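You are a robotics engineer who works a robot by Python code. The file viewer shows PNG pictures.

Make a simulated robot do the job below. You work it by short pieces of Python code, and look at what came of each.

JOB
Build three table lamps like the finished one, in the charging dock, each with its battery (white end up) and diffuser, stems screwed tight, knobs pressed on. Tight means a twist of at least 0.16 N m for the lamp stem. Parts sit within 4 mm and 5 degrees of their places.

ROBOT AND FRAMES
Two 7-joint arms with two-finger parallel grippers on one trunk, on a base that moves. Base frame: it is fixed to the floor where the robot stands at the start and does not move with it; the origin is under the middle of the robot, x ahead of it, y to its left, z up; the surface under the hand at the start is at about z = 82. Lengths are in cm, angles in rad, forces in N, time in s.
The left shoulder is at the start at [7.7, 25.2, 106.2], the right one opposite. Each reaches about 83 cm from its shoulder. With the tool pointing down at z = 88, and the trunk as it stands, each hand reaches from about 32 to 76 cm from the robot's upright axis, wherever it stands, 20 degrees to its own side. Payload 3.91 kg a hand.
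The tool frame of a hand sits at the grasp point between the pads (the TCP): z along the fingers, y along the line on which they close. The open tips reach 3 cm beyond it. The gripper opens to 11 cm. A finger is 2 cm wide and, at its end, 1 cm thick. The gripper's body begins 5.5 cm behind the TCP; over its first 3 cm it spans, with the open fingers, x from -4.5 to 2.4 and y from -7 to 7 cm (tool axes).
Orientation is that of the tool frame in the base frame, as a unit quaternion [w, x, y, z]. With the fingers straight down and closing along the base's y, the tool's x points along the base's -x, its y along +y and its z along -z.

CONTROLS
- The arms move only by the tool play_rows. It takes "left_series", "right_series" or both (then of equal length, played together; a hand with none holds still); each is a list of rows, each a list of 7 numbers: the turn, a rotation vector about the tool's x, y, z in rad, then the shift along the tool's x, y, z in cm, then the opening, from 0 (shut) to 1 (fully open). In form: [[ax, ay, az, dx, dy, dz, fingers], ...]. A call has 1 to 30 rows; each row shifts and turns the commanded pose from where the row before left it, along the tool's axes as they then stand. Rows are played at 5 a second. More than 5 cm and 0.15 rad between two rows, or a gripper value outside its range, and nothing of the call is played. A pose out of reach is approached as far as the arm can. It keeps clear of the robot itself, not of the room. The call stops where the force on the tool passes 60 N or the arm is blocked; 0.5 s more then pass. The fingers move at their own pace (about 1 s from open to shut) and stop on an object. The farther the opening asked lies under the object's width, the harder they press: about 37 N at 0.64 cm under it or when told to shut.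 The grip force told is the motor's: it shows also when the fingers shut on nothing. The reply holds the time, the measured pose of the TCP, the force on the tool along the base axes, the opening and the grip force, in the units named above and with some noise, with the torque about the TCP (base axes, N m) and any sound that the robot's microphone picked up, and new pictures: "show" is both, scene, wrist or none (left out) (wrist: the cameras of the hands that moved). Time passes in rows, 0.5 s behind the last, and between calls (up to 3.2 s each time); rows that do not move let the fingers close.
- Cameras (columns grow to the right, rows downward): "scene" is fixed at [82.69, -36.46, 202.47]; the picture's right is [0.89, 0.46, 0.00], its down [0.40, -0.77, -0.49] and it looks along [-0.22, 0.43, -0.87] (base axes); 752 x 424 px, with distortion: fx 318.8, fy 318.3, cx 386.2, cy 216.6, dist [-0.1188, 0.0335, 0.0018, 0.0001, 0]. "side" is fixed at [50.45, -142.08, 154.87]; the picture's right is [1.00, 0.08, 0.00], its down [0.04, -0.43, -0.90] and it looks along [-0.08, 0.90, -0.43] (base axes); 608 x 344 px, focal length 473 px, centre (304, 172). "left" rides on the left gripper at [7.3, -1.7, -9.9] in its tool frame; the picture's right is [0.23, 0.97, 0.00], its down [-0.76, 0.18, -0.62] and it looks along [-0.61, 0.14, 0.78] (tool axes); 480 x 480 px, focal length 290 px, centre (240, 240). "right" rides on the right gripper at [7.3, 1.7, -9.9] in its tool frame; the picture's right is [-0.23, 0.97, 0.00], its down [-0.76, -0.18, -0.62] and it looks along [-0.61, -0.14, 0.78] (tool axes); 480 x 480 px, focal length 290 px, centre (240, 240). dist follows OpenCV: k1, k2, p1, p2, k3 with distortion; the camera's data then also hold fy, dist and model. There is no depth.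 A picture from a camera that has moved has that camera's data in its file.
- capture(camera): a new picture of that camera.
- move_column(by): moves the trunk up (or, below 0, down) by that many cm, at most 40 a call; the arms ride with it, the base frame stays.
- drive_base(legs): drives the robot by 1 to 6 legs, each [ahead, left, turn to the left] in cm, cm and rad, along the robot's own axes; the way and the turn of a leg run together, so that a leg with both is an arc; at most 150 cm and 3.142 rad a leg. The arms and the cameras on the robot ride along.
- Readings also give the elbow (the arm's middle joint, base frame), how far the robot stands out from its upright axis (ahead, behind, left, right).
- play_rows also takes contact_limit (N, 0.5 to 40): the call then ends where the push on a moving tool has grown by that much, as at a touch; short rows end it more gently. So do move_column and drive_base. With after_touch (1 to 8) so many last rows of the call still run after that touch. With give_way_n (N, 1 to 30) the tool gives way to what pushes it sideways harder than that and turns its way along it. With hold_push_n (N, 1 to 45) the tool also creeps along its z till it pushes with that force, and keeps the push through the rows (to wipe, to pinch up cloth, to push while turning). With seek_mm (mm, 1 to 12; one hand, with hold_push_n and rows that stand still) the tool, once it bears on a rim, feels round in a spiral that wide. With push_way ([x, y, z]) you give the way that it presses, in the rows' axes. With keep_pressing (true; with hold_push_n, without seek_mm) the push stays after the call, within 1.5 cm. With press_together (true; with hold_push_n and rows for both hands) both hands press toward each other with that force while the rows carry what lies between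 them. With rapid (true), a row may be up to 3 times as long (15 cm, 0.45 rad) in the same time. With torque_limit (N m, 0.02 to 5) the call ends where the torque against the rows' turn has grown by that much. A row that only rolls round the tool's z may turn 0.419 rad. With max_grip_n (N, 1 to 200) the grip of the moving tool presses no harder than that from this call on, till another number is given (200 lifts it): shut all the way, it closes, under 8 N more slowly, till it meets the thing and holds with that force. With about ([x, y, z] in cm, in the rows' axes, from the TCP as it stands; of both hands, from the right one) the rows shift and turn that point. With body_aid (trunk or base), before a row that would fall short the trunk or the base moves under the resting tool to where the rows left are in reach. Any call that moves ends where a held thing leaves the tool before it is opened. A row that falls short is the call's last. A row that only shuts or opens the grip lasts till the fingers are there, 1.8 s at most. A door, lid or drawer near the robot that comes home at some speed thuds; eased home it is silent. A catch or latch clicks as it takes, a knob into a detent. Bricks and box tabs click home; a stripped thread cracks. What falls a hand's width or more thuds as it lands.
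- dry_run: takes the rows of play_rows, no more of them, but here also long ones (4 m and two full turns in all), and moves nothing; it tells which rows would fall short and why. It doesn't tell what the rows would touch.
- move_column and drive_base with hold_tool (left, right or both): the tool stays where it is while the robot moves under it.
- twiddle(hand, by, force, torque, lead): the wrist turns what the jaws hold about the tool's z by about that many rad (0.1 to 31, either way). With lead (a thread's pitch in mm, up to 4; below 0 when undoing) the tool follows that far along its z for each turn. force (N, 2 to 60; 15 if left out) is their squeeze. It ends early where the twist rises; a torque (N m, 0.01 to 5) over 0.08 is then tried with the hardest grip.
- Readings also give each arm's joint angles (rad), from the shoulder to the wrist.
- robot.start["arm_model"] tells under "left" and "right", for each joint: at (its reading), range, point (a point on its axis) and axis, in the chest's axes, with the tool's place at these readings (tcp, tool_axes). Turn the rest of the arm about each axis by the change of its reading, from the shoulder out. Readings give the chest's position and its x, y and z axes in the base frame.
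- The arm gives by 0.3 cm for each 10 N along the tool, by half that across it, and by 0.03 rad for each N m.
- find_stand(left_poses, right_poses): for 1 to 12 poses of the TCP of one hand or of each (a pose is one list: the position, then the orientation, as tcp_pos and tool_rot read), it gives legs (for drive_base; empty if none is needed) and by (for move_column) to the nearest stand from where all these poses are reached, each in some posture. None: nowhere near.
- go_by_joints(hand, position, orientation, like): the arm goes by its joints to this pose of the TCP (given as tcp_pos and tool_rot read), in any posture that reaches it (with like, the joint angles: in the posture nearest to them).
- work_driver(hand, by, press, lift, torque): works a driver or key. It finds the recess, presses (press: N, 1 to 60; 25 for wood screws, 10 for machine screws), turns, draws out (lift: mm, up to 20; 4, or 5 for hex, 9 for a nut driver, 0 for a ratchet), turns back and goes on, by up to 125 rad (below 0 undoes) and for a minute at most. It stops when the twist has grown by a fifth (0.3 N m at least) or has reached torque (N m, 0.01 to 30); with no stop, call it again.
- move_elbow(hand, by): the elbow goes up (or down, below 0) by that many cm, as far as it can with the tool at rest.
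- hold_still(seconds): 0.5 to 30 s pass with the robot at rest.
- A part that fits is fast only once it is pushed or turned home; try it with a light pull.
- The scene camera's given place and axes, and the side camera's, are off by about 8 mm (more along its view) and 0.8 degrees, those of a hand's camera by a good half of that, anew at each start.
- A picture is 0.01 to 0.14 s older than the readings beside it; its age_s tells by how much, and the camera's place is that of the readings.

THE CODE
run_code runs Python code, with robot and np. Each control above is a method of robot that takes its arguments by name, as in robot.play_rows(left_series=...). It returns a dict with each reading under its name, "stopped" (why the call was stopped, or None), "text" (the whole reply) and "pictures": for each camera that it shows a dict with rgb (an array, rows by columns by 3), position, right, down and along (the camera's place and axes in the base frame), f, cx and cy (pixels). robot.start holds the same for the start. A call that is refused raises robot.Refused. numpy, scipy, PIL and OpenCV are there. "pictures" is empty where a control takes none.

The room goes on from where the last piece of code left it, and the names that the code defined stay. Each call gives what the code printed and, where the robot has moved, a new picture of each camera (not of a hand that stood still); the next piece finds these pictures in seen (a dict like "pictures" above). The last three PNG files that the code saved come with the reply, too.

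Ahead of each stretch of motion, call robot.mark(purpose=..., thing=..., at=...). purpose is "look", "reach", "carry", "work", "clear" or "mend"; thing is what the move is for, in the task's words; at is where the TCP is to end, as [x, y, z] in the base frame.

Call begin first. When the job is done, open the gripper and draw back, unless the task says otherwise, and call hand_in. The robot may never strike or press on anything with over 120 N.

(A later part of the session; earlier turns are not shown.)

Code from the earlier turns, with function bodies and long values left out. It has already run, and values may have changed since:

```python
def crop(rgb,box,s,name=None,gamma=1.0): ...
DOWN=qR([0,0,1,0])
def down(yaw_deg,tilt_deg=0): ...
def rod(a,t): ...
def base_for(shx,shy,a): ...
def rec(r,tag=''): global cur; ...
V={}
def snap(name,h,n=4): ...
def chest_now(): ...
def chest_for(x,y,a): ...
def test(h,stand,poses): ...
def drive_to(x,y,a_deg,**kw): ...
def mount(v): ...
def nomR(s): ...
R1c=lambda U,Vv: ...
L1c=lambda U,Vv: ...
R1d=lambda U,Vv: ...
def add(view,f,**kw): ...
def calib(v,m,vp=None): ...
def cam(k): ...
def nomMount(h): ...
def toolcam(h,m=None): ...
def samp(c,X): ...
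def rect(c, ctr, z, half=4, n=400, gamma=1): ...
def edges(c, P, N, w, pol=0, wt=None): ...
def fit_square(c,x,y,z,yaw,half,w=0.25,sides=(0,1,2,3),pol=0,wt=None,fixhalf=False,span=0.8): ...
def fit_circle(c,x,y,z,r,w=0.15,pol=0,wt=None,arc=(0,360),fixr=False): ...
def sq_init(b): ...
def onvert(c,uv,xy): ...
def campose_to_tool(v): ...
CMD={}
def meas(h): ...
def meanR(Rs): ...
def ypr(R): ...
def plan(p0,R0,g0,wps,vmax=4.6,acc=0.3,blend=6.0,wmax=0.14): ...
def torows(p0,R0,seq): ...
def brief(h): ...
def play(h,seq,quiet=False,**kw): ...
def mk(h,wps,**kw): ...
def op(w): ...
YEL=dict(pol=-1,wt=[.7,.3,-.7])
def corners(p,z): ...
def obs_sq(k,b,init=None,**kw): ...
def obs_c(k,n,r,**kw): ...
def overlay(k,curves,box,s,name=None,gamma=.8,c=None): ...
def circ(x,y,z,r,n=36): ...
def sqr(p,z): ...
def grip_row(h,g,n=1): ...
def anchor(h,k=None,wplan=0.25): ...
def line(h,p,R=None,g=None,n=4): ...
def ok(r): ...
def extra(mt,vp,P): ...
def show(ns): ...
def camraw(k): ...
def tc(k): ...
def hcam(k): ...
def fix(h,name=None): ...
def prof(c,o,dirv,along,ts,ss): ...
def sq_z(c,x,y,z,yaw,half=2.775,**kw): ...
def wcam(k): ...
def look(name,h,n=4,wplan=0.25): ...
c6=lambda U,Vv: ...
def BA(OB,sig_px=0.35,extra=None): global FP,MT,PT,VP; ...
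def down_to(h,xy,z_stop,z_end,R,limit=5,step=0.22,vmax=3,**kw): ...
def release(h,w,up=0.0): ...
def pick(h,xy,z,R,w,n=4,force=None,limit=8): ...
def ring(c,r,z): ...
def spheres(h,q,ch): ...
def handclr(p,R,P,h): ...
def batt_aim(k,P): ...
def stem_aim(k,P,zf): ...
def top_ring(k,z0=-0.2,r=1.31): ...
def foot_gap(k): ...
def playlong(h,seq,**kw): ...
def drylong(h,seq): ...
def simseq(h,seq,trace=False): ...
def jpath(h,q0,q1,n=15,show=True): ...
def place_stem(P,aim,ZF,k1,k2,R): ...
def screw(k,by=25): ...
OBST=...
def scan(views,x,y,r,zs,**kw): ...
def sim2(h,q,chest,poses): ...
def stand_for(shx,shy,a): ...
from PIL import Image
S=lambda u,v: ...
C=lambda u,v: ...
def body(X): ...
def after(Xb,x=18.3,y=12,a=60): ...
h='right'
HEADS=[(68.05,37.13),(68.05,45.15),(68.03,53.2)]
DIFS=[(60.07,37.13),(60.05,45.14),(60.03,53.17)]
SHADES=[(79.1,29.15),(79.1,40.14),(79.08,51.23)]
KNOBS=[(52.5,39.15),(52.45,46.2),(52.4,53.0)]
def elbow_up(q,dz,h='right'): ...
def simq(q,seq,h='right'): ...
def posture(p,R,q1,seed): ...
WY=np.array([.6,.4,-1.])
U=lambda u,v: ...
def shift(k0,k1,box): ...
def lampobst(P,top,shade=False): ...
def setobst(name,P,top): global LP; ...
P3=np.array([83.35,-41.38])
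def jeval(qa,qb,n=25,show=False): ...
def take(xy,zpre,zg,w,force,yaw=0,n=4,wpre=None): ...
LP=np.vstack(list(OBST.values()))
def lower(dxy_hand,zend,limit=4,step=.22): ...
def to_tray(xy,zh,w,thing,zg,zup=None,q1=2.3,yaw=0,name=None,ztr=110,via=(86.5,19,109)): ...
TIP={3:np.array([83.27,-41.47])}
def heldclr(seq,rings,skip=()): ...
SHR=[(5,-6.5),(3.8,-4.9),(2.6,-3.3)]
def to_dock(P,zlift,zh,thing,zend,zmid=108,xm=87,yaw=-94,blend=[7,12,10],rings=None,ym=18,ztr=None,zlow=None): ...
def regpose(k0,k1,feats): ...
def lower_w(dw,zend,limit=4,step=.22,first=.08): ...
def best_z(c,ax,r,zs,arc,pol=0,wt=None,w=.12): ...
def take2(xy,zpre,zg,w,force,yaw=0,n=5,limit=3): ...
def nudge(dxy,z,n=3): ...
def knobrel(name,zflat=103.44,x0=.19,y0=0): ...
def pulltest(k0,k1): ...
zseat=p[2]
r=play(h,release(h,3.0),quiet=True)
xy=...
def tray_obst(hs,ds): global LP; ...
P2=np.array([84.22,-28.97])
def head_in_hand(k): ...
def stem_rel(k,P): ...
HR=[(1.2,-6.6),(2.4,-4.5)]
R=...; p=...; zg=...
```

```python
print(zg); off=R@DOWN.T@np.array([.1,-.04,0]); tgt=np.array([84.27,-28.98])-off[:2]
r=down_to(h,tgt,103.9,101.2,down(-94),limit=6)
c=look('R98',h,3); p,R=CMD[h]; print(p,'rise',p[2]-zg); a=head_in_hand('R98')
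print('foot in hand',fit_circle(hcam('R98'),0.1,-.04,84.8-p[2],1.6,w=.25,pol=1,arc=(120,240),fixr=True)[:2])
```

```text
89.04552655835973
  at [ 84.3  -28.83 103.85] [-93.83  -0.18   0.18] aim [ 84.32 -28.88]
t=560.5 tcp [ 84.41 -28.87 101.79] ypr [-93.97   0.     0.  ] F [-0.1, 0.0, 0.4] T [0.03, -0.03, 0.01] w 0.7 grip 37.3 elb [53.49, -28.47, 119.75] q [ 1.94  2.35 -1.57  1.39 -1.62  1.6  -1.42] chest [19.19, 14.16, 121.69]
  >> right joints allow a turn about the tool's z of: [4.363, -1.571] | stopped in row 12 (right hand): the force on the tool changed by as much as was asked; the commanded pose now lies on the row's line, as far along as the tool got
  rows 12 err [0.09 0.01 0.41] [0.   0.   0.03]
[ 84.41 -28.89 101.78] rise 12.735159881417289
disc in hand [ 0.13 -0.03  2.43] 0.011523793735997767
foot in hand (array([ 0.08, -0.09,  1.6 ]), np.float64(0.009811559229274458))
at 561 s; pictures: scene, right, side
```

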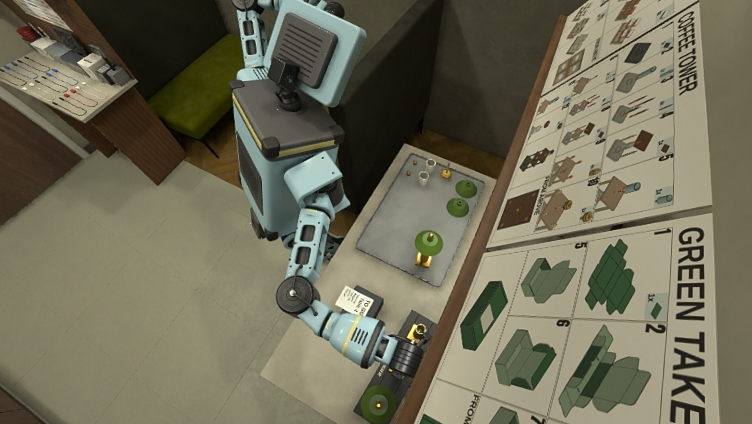

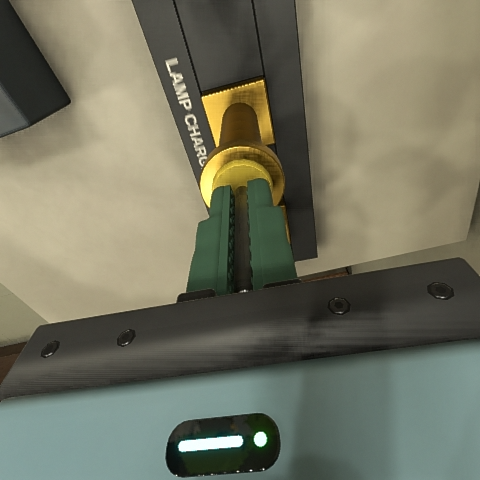

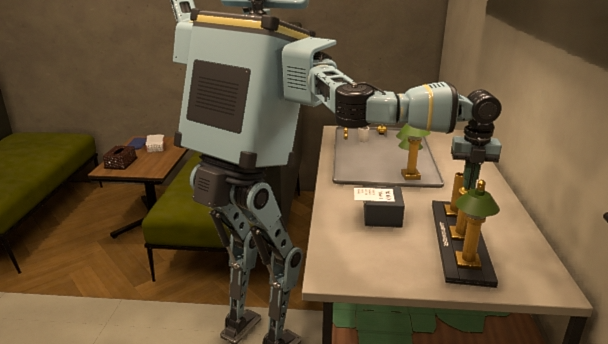

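```python
p,R=CMD[h]
robot.mark(purpose='clear',thing='lamp head',at=[float(p[0]),float(p[1]),110.5])
r=play(h,release(h,2.4),quiet=True); fix(h); setobst('L2',P2,0)
def meas_dif(c,xy):
    a=fit_circle(c,*xy,87.68,2.13,w=.22,pol=-1); b=fit_circle(c,*a[0][:2],87.68,1.82,w=.15,pol=1); print('dif',a[:2],b[:2]); return (a[0][:2]+b[0][:2])/2
if ok(r) and to_tray(DIFS[1],98.5,5.8,'diffuser',87.5,zup=111.5,ztr=110.5,q1=2.3):
    c=look('R99',h,4); xy=meas_dif(c,(59.98,45.05)); print(xy)
    if np.linalg.norm(xy-[59.98,45.05])<.3:
        tray_obst([2],[2])
        if take2(xy,91.6,87.5,5.6,15,n=4,limit=6):
            look('R100',h,3); zg=CMD[h][0][2]; hc=hcam('R100'); print(zg,fit_circle(hc,0,0,87.68-zg,2.13,w=.25,pol=-1,arc=(125,235),fixr=True)[:2])
```

```text
sim: rows 16 q [ 1.78  1.48 -1.25  1.65 -1.56  1.79 -1.14] elb [ 73.4  -8.1 121.4] arm gap 5.6 hand gap {'lamp': 9.1, 'dock': 12.2, 'tray': 37.6, 'L3': 7.4, 'L2': 3.3} err 0.001 | every row is in reach
t=565.0 tcp [ 86.42  19.02 109.06] ypr [-45.03  -0.19  -0.17] F [0.4, 0.8, 0.2] T [-0.02, 0.0, 0.0] w 5.78 grip 0.0 elb [73.48, -8.12, 121.22] q [ 1.64  1.47 -1.11  1.66 -1.58  1.8  -1.13] chest [19.18, 14.13, 121.74]
  >> right joints allow a turn about the tool's z of: [4.014, -1.745]
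  rows 16 err [-0.08  0.02  0.06] [-0.17  0.19 -0.03]
dev 3.8 low 98.3 arm 8.4 hand 9.9 fingers 7.0 xmax 92
t=567.7 tcp [60.   45.08 98.65] ypr [ 0.    0.34 -0.11] F [-1.1, 0.0, -0.5] T [-0.03, -0.01, 0.0] w 5.78 grip 0.0 elb [69.87, 19.06, 130.45] q [ 2.27  0.58 -2.22  1.74 -1.3   1.11 -1.1 ] chest [19.2, 14.2, 121.65]
left [14.39, 55.37, 123.14] [0.5, -0.8, -0.1]
dif (array([59.93, 44.97,  2.14]), np.float64(0.01230136541130955)) (array([59.94, 44.97,  1.83]), np.float64(0.014767980368905143))
[59.93 44.97]
  sim: rows 6 q [ 2.06  0.52 -2.29  1.66 -1.44  0.93 -1.06] elb [ 69.5  21.8 124.5] arm gap 9.0 hand gap {'lamp': 25.0, 'dock': 57.4, 'tray': 5.3, 'L3': 77.1, 'L2': 68.0} err 0.000 | every row is in reach
[59.89 45.12 91.57] [70.45, 20.0, 125.64]
t=571.0 tcp [59.83 44.99 87.5 ] ypr [ 0.   -0.23  0.11] F [-0.1, 0.8, 1.2] T [0.02, 0.01, 0.0] w 5.68 grip 0.1 elb [69.93, 20.74, 122.33] q [ 2.    0.56 -2.2   1.65 -1.5   1.   -1.05] chest [19.2, 14.18, 121.65]
  >> right joints allow a turn about the tool's z of: [4.014, -1.92]
  rows 4 err [-0.1   0.02  0.  ] [0.11 0.23 0.  ]
t=572.1 tcp [59.82 44.99 87.48] ypr [ 0.   -0.23  0.11] F [-0.1, -0.8, -0.7] T [0.0, 0.04, -0.01] w 4.26 grip 14.7 elb [69.9, 20.83, 122.76] q [ 2.    0.56 -2.2   1.65 -1.5   1.   -1.05] chest [19.2, 14.18, 121.66]
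  >> right joints allow a turn about the tool's z of: [4.014, -1.92]
  rows 1 err [-0.11  0.02 -0.02] [0.11 0.23 0.  ]
87.47450511793754 (array([ 0.08, -0.  ,  2.13]), np.float64(0.005844095287193873))
at 572 s; pictures: scene, right, side
```

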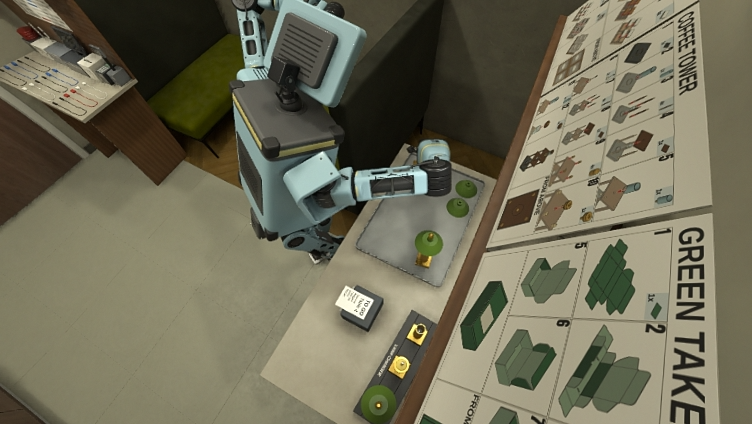

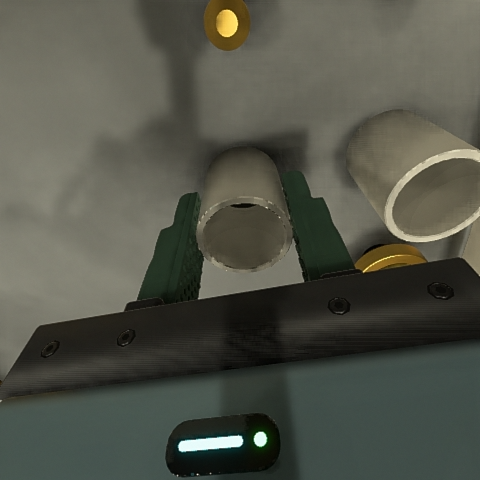

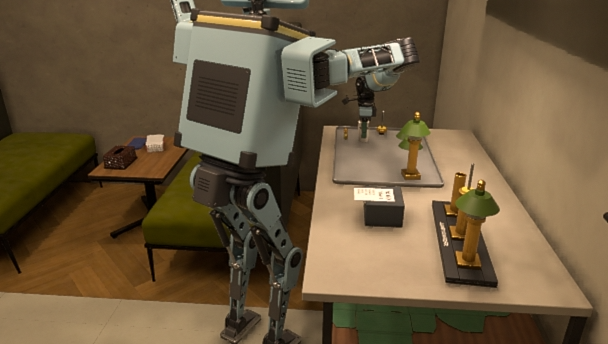

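```python
DR=[(2.13,-5.4),(4,-3.3)]
def dif_rel(k):
    hc=hcam(k); p=V[k]['cmd'][0]
    d=fit_circle(hc,0,0,82.3-zg,2.11,w=.25,arc=(110,250),fixr=True,pol=-1,wt=[0,0,1]); b=fit_circle(hc,*d[0][:2],97.27-p[2],2.37,w=.25,arc=(125,235),fixr=True,**YEL)
    print('tcp',p,'dif bottom',d[:2],'disc',b[:2]); return b[0][:2]-d[0][:2]
P2=np.array([84.27,-28.98]); off=down(-94)@DOWN.T@np.array([.12,0,0])
if to_dock(P2-off[:2],102,112.4,'diffuser',102.7,rings=DR):
    c=look('R101',h,4); p,R=CMD[h]
    a=fit_circle(hcam('R101'),0.1,0,87.68-zg,2.15,w=.2,fixr=True)[0]; b,e,Q=fit_circle(c,*P2,97.27,2.37,w=.3,arc=(0,180),fixr=True,**YEL); print('dif',a,'disc',b,e)
    if e<.02 and np.linalg.norm(b[:2]-P2)<.3:
        tgt=b[:2]-(R@DOWN.T@np.array([a[0]-.05,a[1],0]))[:2]
        play(h,mk(h,[([*tgt,104.2],down(-94),None)],vmax=3),quiet=True); look('R102',h,4); d=dif_rel('R102'); print(d,cur['right_wrist_force'])
        crop(V['R102']['rgb'],(180,110,310,280),6,'a.png',gamma=.8)
```

```text
sim: rows 24 q [ 1.98  2.28 -1.22  1.33 -1.75  1.96 -1.45] elb [ 55.6 -27.3 120.1] arm gap 9.8 hand gap {'lamp': 8.0, 'dock': 21.1, 'tray': 5.6, 'L3': 13.6, 'L2': 12.6} err 0.001 | every row is in reach
held {'lamp': 4.9, 'dock': 10.3, 'tray': 2.1, 'L3': 8.0, 'L2': 1.7}
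t=577.4 tcp [ 84.23 -29.05 112.55] ypr [-93.97   0.     0.  ] F [0.3, 0.0, -0.6] T [0.03, -0.01, 0.01] w 4.26 grip 14.4 elb [53.68, -27.61, 127.13] q [ 1.64  2.35 -1.3   1.33 -1.43  1.7  -1.45] chest [19.12, 14.07, 121.89]
  >> right joints allow a turn about the tool's z of: [4.538, -1.571]
  rows 24 err [-0.05 -0.19  0.15] [-0.   -0.    0.03]
left [14.41, 55.35, 123.11] [0.1, 0.5, 0.8]
dif [ 0.15 -0.02  2.15] disc [ 84.3  -28.86   2.37] 0.011366214669810581
tcp [ 84.3  -28.73 104.18] dif bottom (array([ 0.02, -0.01,  2.11]), np.float64(0.007764792817177124)) disc (array([0.14, 0.01, 2.37]), np.float64(0.008139650819675603))
[0.11 0.02] [-0.5, -1.3, -0.9]
at 579 s; pictures: scene, right, side, a.png
```

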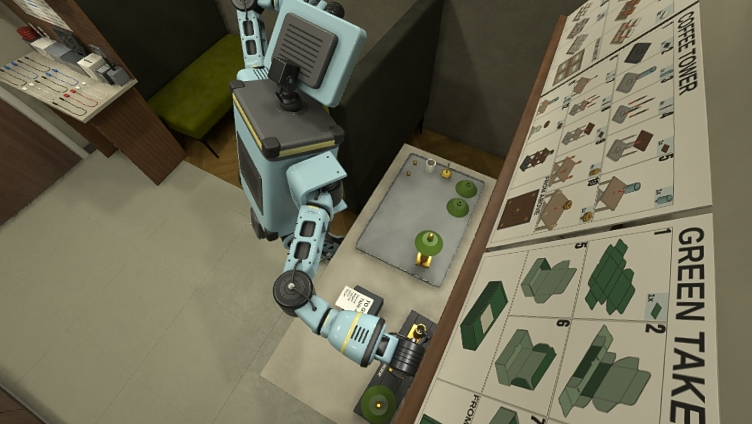

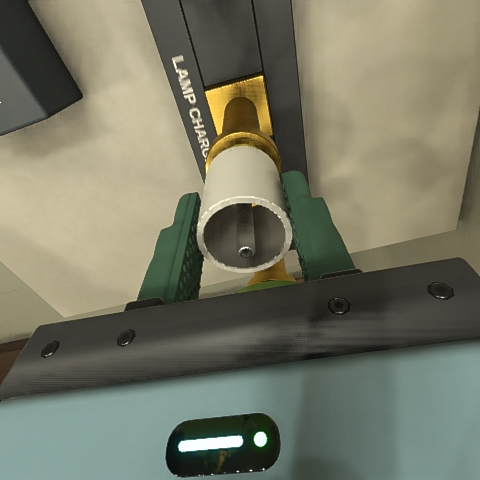

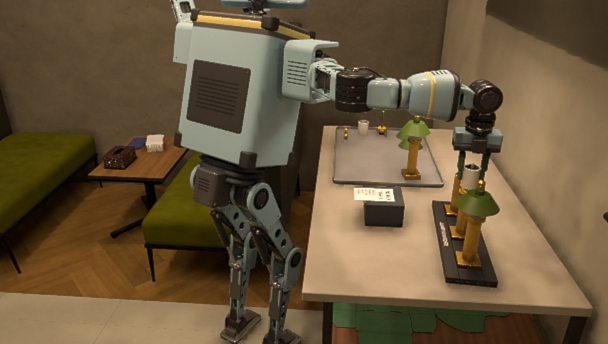

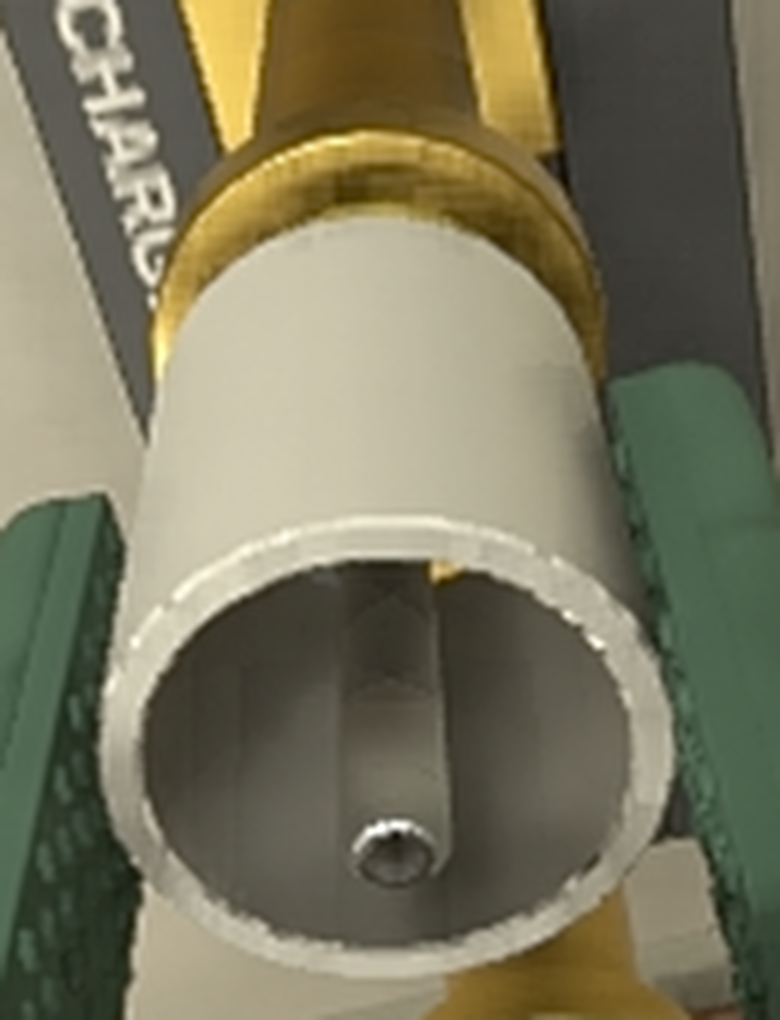

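```python
r=lower((0.04,0.01),102.1,limit=5)
look('R103',h,3); d=dif_rel('R103'); p,R=CMD[h]; print('rise',p[2]-zg,d)
if abs(p[2]-zg-15.25)<.2:
    robot.mark(purpose='clear',thing='diffuser',at=[float(p[0]),float(p[1]),109.8])
    r=play(h,release(h,5.6),quiet=True); fix(h)
    r=play(h,mk(h,[([*P2,109.8],down(-94),None)],vmax=3.5))
    c=look('R104',h,5); p,R=CMD[h]; print(p,ypr(R))
    def tip_meas(c,P):
        t,e,Q=fit_circle(c,*P,105.22,.25,w=.2,pol=-1); print('tip',t,e)
        d,e,Q=fit_circle(c,*P,102.93,2.13,w=.25,pol=-1); print('dif top',d,e)
        b,e,Q=fit_circle(c,*P,97.3,2.38,w=.2,arc=(10,170),fixr=True,**YEL); print('disc',b,e); return t,d,b
    t,d,b=tip_meas(c,P2)
    overlay('R104',[circ(*t[:2],105.22,t[2],12),circ(*d[:2],102.93,d[2]),circ(*b[:2],97.3,2.38)],np.array([190,90,300,210]),7,'a.png',c=c)
```

```text
t=581.1 tcp [ 84.19 -28.66 102.8 ] ypr [-93.97   0.     0.  ] F [0.1, 0.1, 0.7] T [0.0, -0.01, 0.0] w 4.26 grip 14.3 elb [53.57, -28.08, 122.97] q [ 1.79  2.36 -1.57  1.4  -1.49  1.52 -1.42] chest [19.19, 14.04, 121.71]
  >> right joints allow a turn about the tool's z of: [5.76, -1.571] | stopped in row 9 (right hand): the force on the tool changed by as much as was asked; the commanded pose now lies on the row's line, as far along as the tool got
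  rows 9 err [-0.12  0.11  0.6 ] [ 0.01 -0.09  0.02]
tcp [ 84.17 -28.69 102.79] dif bottom (array([ 0.04, -0.02,  2.11]), np.float64(0.009825178724518047)) disc (array([0.16, 0.04, 2.37]), np.float64(0.0069882570231740715))
rise 15.315452625397796 [0.12 0.06]
t=583.1 tcp [ 84.62 -29.17 109.75] ypr [-93.97  -0.08  -0.08] F [0.0, 0.3, -0.7] T [0.04, 0.02, -0.01] w 5.65 grip 0.0 elb [53.73, -27.89, 125.85] q [ 1.68  2.35 -1.38  1.34 -1.45  1.65 -1.45] chest [19.2, 14.04, 121.69]
  >> right joints allow a turn about the tool's z of: [4.538, -1.571]
  rows 5 err [ 0.35 -0.19 -0.05] [-0.08  0.08  0.03]
[ 84.53 -29.15 109.73] [-94.    -0.03  -0.07]
tip [ 84.27 -28.97   0.27] 0.005084904045008165
dif top [ 84.21 -28.96   2.16] 0.010653919185385607
disc [ 84.27 -28.98   2.38] 0.01150233309265758
at 583 s; pictures: scene, right, side, a.png
```

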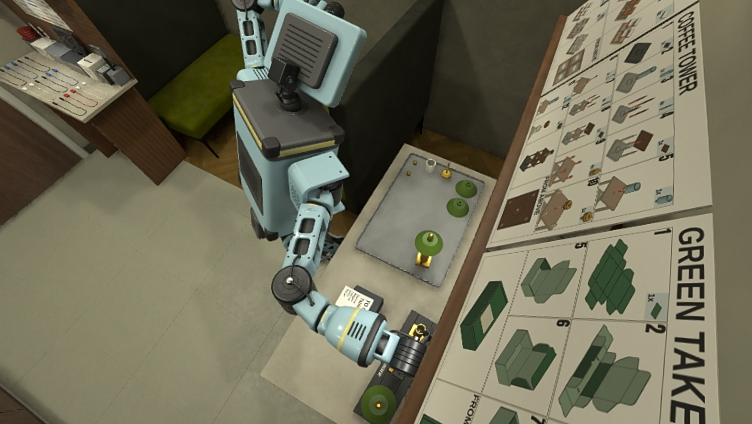

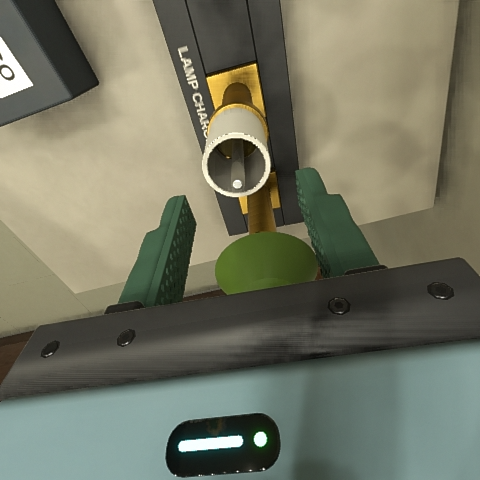

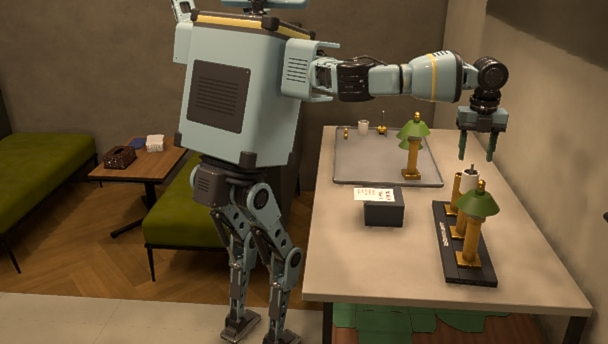

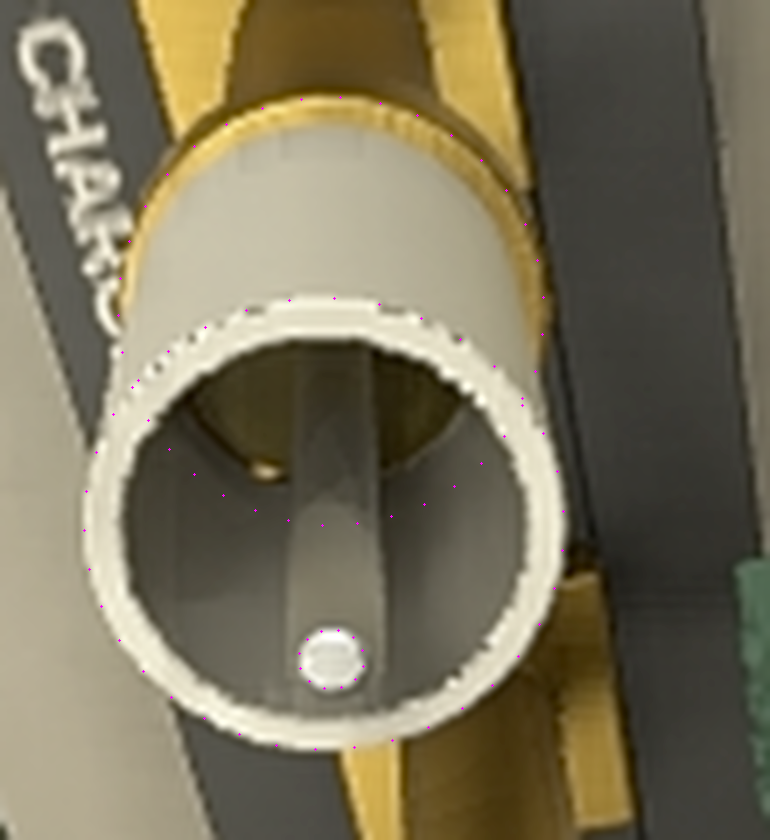

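```python
TIP[2]=np.array([84.27,-28.97]); setobst('L2',P2,1)
def meas_shade(c,sh):
    a=fit_circle(c,*sh,82.3,4.97,w=.35,arc=(100,260)); b=fit_circle(c,*a[0][:2],85.5,2.59,w=.2,arc=(100,260)); print('shade',a[:2],b[:2]); return (a[0][:2]+b[0][:2])/2
def shade_in_hand(k):
    hc=hcam(k); a=fit_circle(hc,0,0,82.3-zg,4.97,w=.3,arc=(110,250)); b=fit_circle(hc,*a[0][:2],85.5-zg,2.59,w=.2,arc=(110,250)); print('shade in hand',a[:2],b[:2]); return b[0][:2]+[.01,0]
if to_tray(SHADES[1],95.5,3.6,'lamp shade',88.85,q1=2.28):
    c=look('R105',h,4); xy=meas_shade(c,(79.0,40.14))+[.03,0]; print(xy)
    if np.linalg.norm(xy-[79.0,40.14])<.35 and take2(xy,90.3,88.8,3.2,25):
        look('R106',h,4); zg=CMD[h][0][2]; sh=shade_in_hand('R106'); print(zg,sh)
```

```text
sim: rows 14 q [ 1.61  1.47 -1.06  1.65 -1.58  1.81 -1.13] elb [ 73.5  -8.  120.8] arm gap 12.3 hand gap {'lamp': 9.1, 'dock': 18.9, 'tray': 37.6, 'L3': 12.1, 'L2': 10.0} err 0.001 | every row is in reach
t=586.6 tcp [ 86.5   19.23 108.9 ] ypr [-45.39  -0.15  -0.06] F [0.2, 0.1, 1.0] T [-0.02, 0.0, 0.02] w 3.67 grip 0.0 elb [73.7, -7.62, 120.48] q [ 1.57  1.46 -1.01  1.65 -1.59  1.82 -1.13] chest [19.29, 14.18, 121.66]
  >> right joints allow a turn about the tool's z of: [4.014, -1.745]
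  rows 14 err [ 0.    0.23 -0.1 ] [-0.06  0.15 -0.39]
dev 3.2 low 94.6 arm 8.3 hand 9.6 fingers 6.9 xmax 93
t=589.8 tcp [79.07 40.19 95.46] ypr [-0.23 -0.11  0.11] F [0.0, -0.2, 0.5] T [0.02, -0.01, -0.01] w 3.67 grip 0.1 elb [73.11, 12.85, 127.92] q [ 2.25  0.78 -2.41  1.4  -1.16  1.07 -1.69] chest [19.2, 14.12, 121.73]
left [14.42, 55.52, 123.04] [0.1, -0.3, -0.8]
shade (array([78.94, 40.15,  4.99]), np.float64(0.00568392536923934)) (array([78.94, 40.15,  2.6 ]), np.float64(0.005120958473000314))
[78.97 40.15]
  sim: rows 6 q [ 2.11  0.74 -2.42  1.33 -1.18  0.95 -1.7 ] elb [ 73.   15.  124.6] arm gap 11.1 hand gap {'lamp': 17.2, 'dock': 48.1, 'tray': 10.2, 'L3': 69.6, 'L2': 59.8} err 0.001 | every row is in reach
[79.04 40.14 90.34] [73.88, 12.9, 122.73]
t=592.6 tcp [78.92 40.11 88.85] ypr [ 0.12  0.12 -0.46] F [0.4, 0.7, -0.4] T [0.03, -0.01, -0.01] w 3.29 grip 0.0 elb [73.67, 13.34, 122.01] q [ 2.    0.81 -2.19  1.34 -1.35  1.07 -1.65] chest [19.32, 14.18, 121.6]
  >> right joints allow a turn about the tool's z of: [4.712, -1.222]
  rows 5 err [-0.05 -0.04  0.05] [-0.46 -0.11  0.11]
t=593.6 tcp [78.94 40.1  88.86] ypr [ 0.12  0.46 -0.11] F [0.2, 0.2, 0.2] T [0.0, -0.01, 0.0] w 2.11 grip 21.3 elb [73.48, 13.14, 122.21] q [ 2.    0.81 -2.2   1.35 -1.36  1.07 -1.64] chest [19.32, 14.18, 121.6]
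  >> right joints allow a turn about the tool's z of: [4.712, -1.222]
  rows 1 err [-0.03 -0.05  0.06] [-0.11 -0.46  0.11]
shade in hand (array([ 0.02, -0.  ,  5.  ]), np.float64(0.005322283668369288)) (array([0.02, 0.  , 2.58]), np.float64(0.009769993201820926))
88.81133556871289 [0.03 0.  ]
at 594 s; pictures: scene, right, side
```

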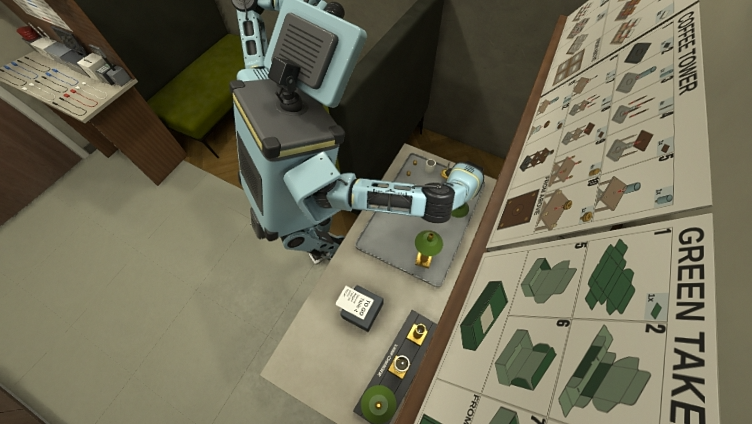

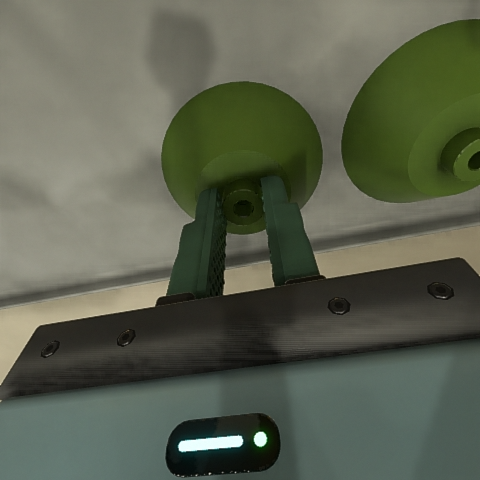

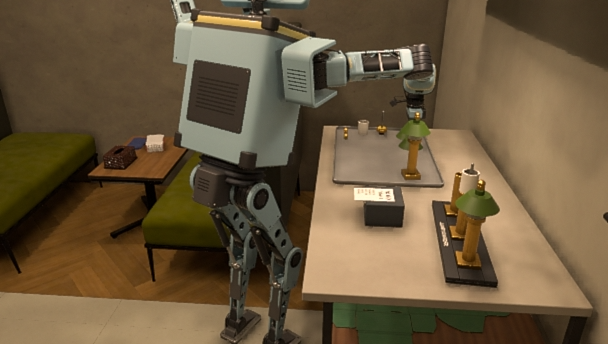

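```python
off=down(-94)@DOWN.T@np.array([*sh,0]); tgt=TIP[2]-off[:2]
if to_dock(tgt,101,113.4,'lamp shade',106.7,zmid=109,xm=89.5,ym=20,rings=SHR):
    look('R107',h,2); s2=shade_in_hand('R107')
    if np.linalg.norm(s2-sh)<.1:
        play(h,mk(h,[([*tgt,109.75],down(-94),None)],vmax=2.5),quiet=True)
        c=look('R108',h,5); p,R=CMD[h]; print(p,ypr(R),cur['right_wrist_force'])
        F2=[((172,44,200,75),83.8),((198,64,218,80),84.8),((246,54,266,74),84.8),((84,70,110,100),82),((0,50,35,90),89),((424,195,450,222),82),((60,280,92,304),82),((150,2,175,30),83.8)]
        pp,RR=regpose('R104','R108',F2); print(pp,ypr(RR))
        hole=pp*.75+p*.25+RR@DOWN.T@np.array([*sh,-3.6]); d=TIP[2]-hole[:2]; print('hole',hole,'corr',d)
        Image.fromarray(np.hstack([crop(V[k]['rgb'],(0,0,480,310),1.5,gamma=.8) for k in('R104','R108')])).save('a.png')
```

```text
sim: rows 21 q [ 1.96  2.28 -1.19  1.32 -1.73  1.98 -1.45] elb [ 55.7 -27.3 120.7] arm gap 8.8 hand gap {'lamp': 10.4, 'dock': 22.0, 'tray': 10.6, 'L3': 14.4, 'L2': 13.6} err 0.001 | every row is in reach
held {'lamp': 5.3, 'dock': 10.0, 'tray': 12.2, 'L3': 6.0, 'L2': 1.6}
t=598.2 tcp [ 84.36 -28.85 113.48] ypr [-93.89  -0.08  -0.08] F [0.1, 0.0, -1.1] T [0.01, -0.03, -0.01] w 2.11 grip 21.6 elb [53.99, -27.26, 127.58] q [ 1.61  2.35 -1.28  1.32 -1.41  1.71 -1.46] chest [19.31, 14.14, 121.63]
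  >> right joints allow a turn about the tool's z of: [5.76, -1.571]
  rows 21 err [0.09 0.09 0.08] [-0.08  0.08  0.11]
left [14.46, 55.43, 123.13] [-0.4, 1.2, 0.3]
shade in hand (array([-0.  , -0.  ,  4.99]), np.float64(0.006401761542955242)) (array([ 0.03, -0.  ,  2.61]), np.float64(0.004573840555692321))
[ 84.38 -28.89 109.83] [-94.04   0.15   0.02] [0.6, -0.4, 0.5]
n 7 dp [ 0.01 -0.12  0.04] dr [-0.05  0.06 -0.05] res [-0.07 -0.06  0.03  0.01 -0.16  0.01 -0.04 -0.06  0.03 -0.05  0.01 -0.03  0.69  2.36]
[ 84.4  -29.02 109.87] [-94.09   0.09  -0.03]
hole [ 84.4  -29.02 106.26] corr [-0.13  0.05]
at 599 s; pictures: scene, right, side, a.png
```

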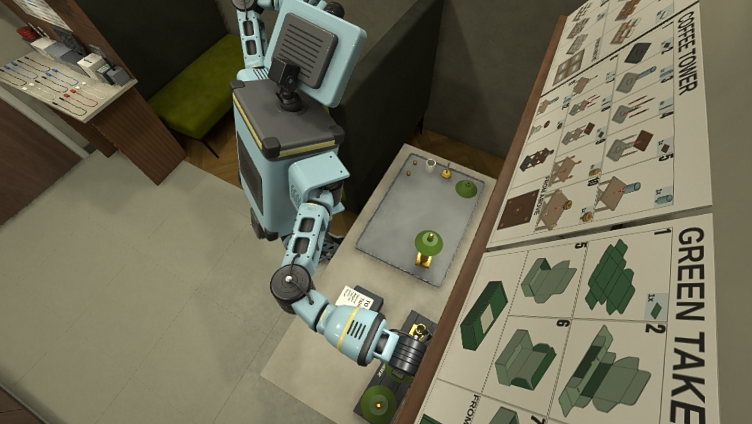

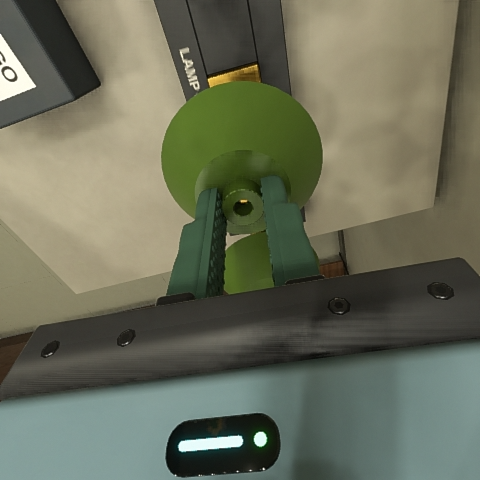

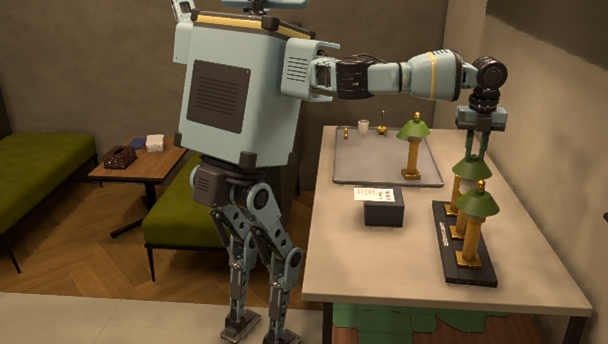

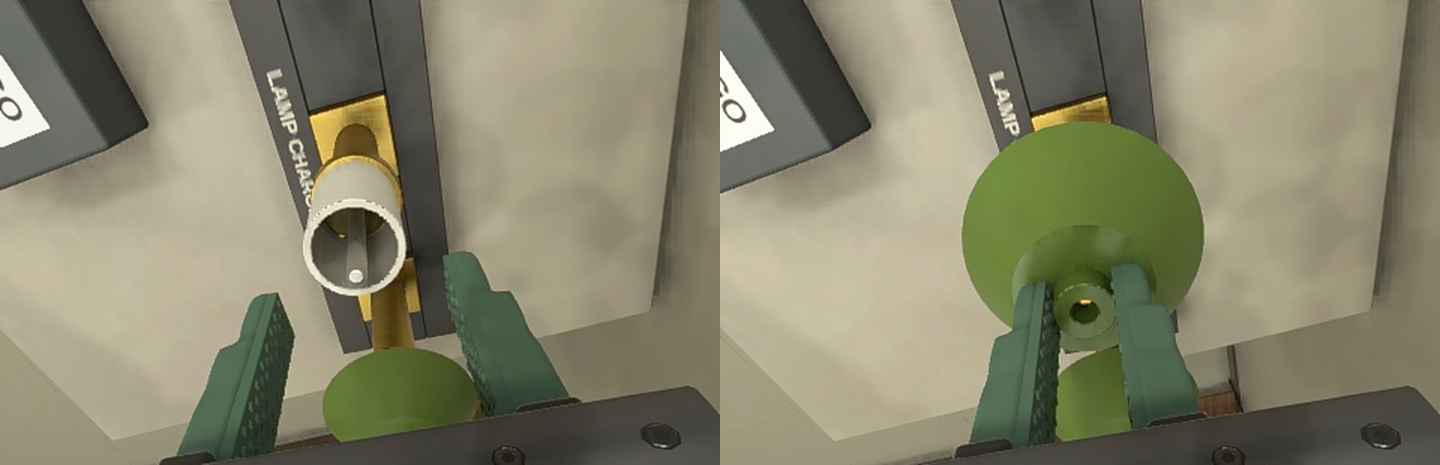

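```python
r=lower_w(d,106.1,limit=3.5,step=.26)
c=look('R109',h,3); p,R=CMD[h]; print(p,'rise',p[2]-zg); shade_in_hand('R109')
crop(V['R109']['rgb'],(150,80,330,260),5,'a.png',gamma=.6)
if abs(p[2]-zg-17.94)<.22:
    robot.mark(purpose='clear',thing='lamp shade',at=[float(p[0]),float(p[1]),109.8])
    r=play(h,release(h,3.3),quiet=True); fix(h)
    r=play(h,mk(h,[([*TIP[2],109.8],down(-94),None)],vmax=2.5))
    c=look('R110',h,4); p,R=CMD[h]; print(p,ypr(R))
    t,e,Q=fit_circle(c,*TIP[2],105.28,.25,w=.2,pol=-1); print('tip',t,e)
    for n,z,r_,w,arc in [('rim',100.24,5.0,.25,(-10,190)),('flat',103.44,2.6,.25,(0,360)),('hub',104.55,1.06,.15,(0,360))]: print(n,fit_circle(c,*TIP[2],z,r_,w=w,arc=arc)[:2])
    crop(V['R110']['rgb'],(160,60,330,230),5,'b.png',gamma=.7)
```

```text
t=602.8 tcp [ 84.13 -28.82 106.71] ypr [-93.97   0.25   0.07] F [1.0, -0.5, 1.5] T [-0.01, -0.05, 0.01] w 2.11 grip 21.2 elb [53.02, -27.91, 124.98] q [ 1.72  2.37 -1.46  1.39 -1.45  1.58 -1.43] chest [19.31, 14.17, 121.63]
  >> right joints allow a turn about the tool's z of: [4.538, -1.571] | stopped in row 15 (right hand): the force on the tool changed by as much as was asked; the commanded pose now lies on the row's line, as far along as the tool got
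  rows 15 err [-0.13  0.03  0.6 ] [ 0.05 -0.1   0.07]
[ 84.15 -28.86 106.66] rise 17.849591793593277
shade in hand (array([-0.02,  0.  ,  4.98]), np.float64(0.008182048682816578)) (array([0.03, 0.  , 2.61]), np.float64(0.006684475625345243))
t=604.6 tcp [ 84.27 -29.09 109.86] ypr [-93.97  -0.4    0.26] F [-0.4, 0.7, -0.4] T [-0.04, -0.01, 0.0] w 3.32 grip 0.1 elb [53.57, -27.7, 126.29] q [ 1.66  2.36 -1.38  1.35 -1.42  1.64 -1.45] chest [19.3, 14.16, 121.63]
  >> right joints allow a turn about the tool's z of: [4.538, -1.571]
  rows 4 err [ 0.   -0.12  0.06] [0.26 0.4  0.03]
[ 84.3  -29.09 109.84] [-94.03  -0.41   0.24]
tip [ 84.28 -28.94   0.26] 0.01038915207920621
rim (array([ 84.27, -28.8 ,   4.97]), np.float64(0.008443140548047623))
flat (array([ 84.27, -28.82,   2.59]), np.float64(0.006176845246024687))
hub (array([ 84.25, -28.84,   1.09]), np.float64(0.025169022962861942))
at 605 s; pictures: scene, right, side, a.png, b.png
```

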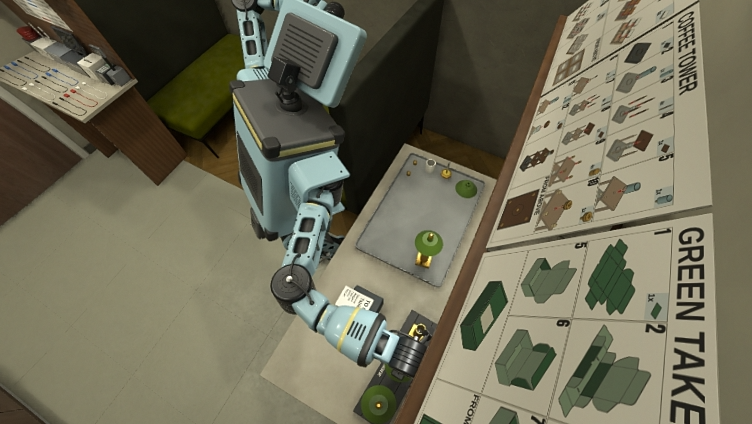

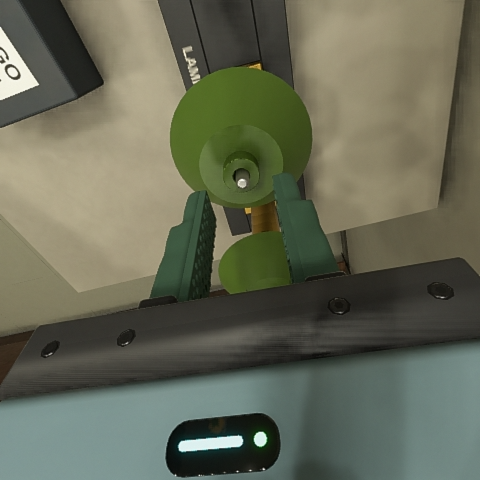

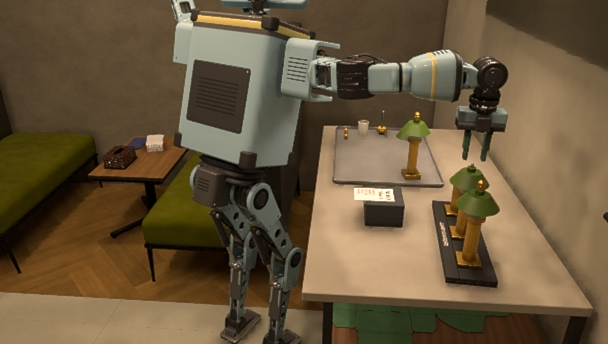

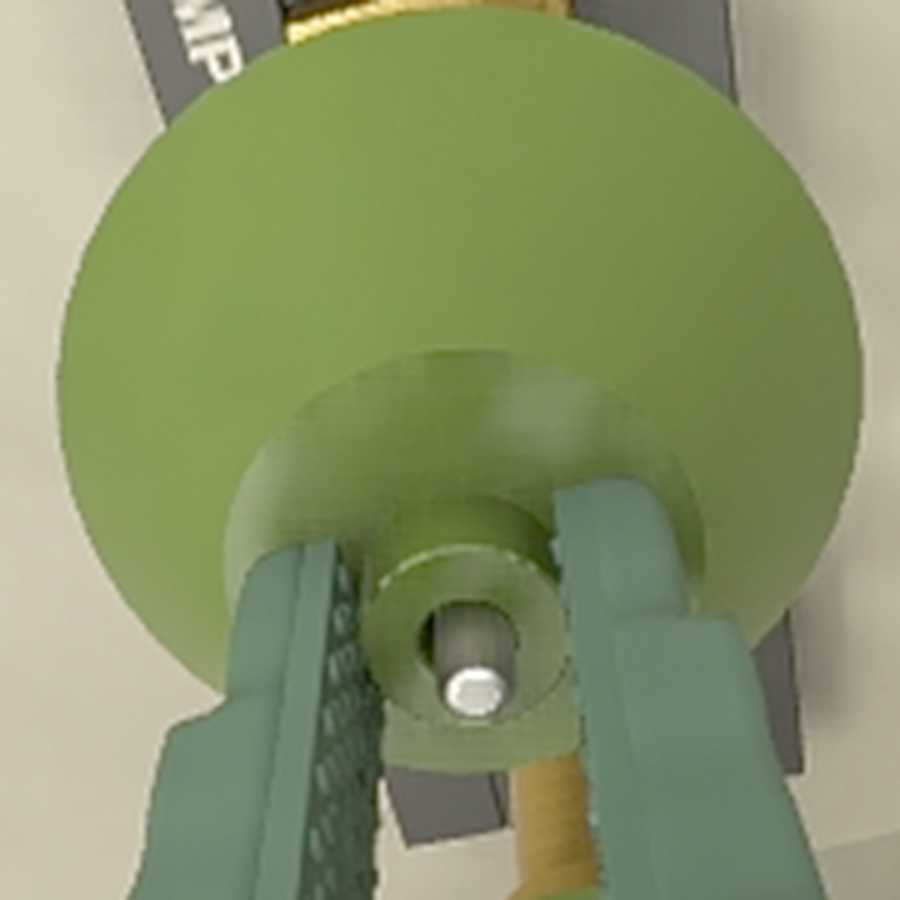

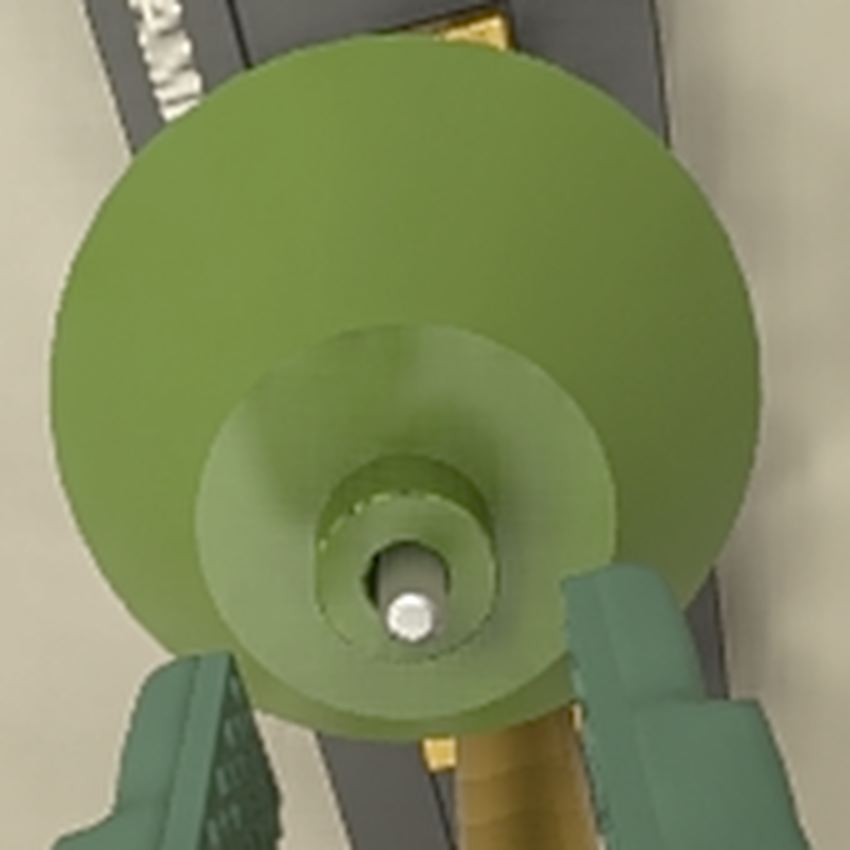

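```python
setobst('L2',P2,2)
if to_tray(KNOBS[1],94.0,3.0,'knob',85.8,q1=2.3,ztr=110.5):
    c=look('R111',h,5); k,e,Q=fit_circle(c,52.4,46.08,84.38,.42,w=.3,pol=-1); print('knob',k,e); xy=k[:2]+[.05,0]
    if e<.02 and np.linalg.norm(xy-[52.4,46.1])<.3 and take2(xy,88.0,85.8,2.9,40):
        look('R112',h,4); zg=CMD[h][0][2]; k,e,Q=fit_circle(hcam('R112'),0.1,0,84.4-zg,.42,w=.3); print(zg,'top',k,e)
        overlay('R112',[circ(*k[:2],84.4-zg,.42,12),circ(*k[:2],82.1-zg,.88,20)],np.array([190,160,300,250]),8,'a.png',c=hcam('R112'),gamma=.6)
```

```text
sim: rows 14 q [ 1.57  1.47 -1.01  1.66 -1.58  1.81 -1.13] elb [ 73.5  -8.  120.7] arm gap 12.4 hand gap {'lamp': 9.2, 'dock': 19.0, 'tray': 37.6, 'L3': 12.2, 'L2': 10.1} err 0.001 | every row is in reach
t=607.9 tcp [ 86.45  19.19 108.67] ypr [-45.18   0.32  -0.13] F [-0.4, 0.3, -0.3] T [0.0, 0.01, -0.01] w 3.13 grip 0.1 elb [73.36, -7.78, 120.46] q [ 1.54  1.46 -0.99  1.66 -1.59  1.81 -1.13] chest [19.31, 14.16, 121.61]
  >> right joints allow a turn about the tool's z of: [4.014, -1.745]
  rows 14 err [-0.05  0.19 -0.33] [-0.13 -0.32 -0.18]
dev 6.1 low 93.4 arm 6.1 hand 9.6 fingers 5.5 xmax 92
t=611.0 tcp [52.4  46.17 94.02] ypr [-0.11 -0.23 -0.11] F [0.4, 0.7, -0.3] T [0.01, -0.01, 0.04] w 3.13 grip 0.0 elb [65.24, 24.97, 131.45] q [ 2.28  0.34 -2.35  1.78 -1.26  0.9  -0.92] chest [19.31, 14.18, 121.63]
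left [14.44, 55.45, 123.16] [0.7, 0.0, 0.0]
knob [52.45 45.99  0.42] 0.006786233620365623
  sim: rows 6 q [ 2.12  0.28 -2.43  1.69 -1.37  0.78 -0.87] elb [ 64.5  27.4 126.3] arm gap 8.9 hand gap {'lamp': 29.8, 'dock': 61.5, 'tray': 4.6, 'L3': 80.3, 'L2': 69.1} err 0.001 | every row is in reach
[52.65 45.99 87.95] [67.38, 24.87, 123.87]
t=613.9 tcp [52.4  46.06 85.64] ypr [ 0.34  0.46 -0.23] F [0.1, 0.0, 0.4] T [-0.01, 0.0, 0.03] w 2.94 grip 0.0 elb [66.69, 25.49, 122.34] q [ 1.99  0.38 -2.23  1.69 -1.54  0.96 -0.84] chest [19.34, 14.19, 121.56]
  >> right joints allow a turn about the tool's z of: [3.84, -2.094]
  rows 5 err [-0.1   0.07 -0.16] [-0.23 -0.46  0.34]
t=614.5 tcp [52.4  46.05 85.64] ypr [ 0.46  0.   -0.57] F [-0.4, -0.1, 0.5] T [0.03, 0.04, 0.01] w 1.7 grip 37.4 elb [66.69, 25.39, 122.48] q [ 1.99  0.39 -2.22  1.68 -1.53  0.96 -0.85] chest [19.33, 14.19, 121.56]
  >> right joints allow a turn about the tool's z of: [3.84, -2.094]
  rows 1 err [-0.1   0.06 -0.16] [-0.57 -0.    0.46]
85.64298842914747 top [ 0.1  -0.02  0.41] 0.004483674296636209
at 615 s; pictures: scene, right, side, a.png
```

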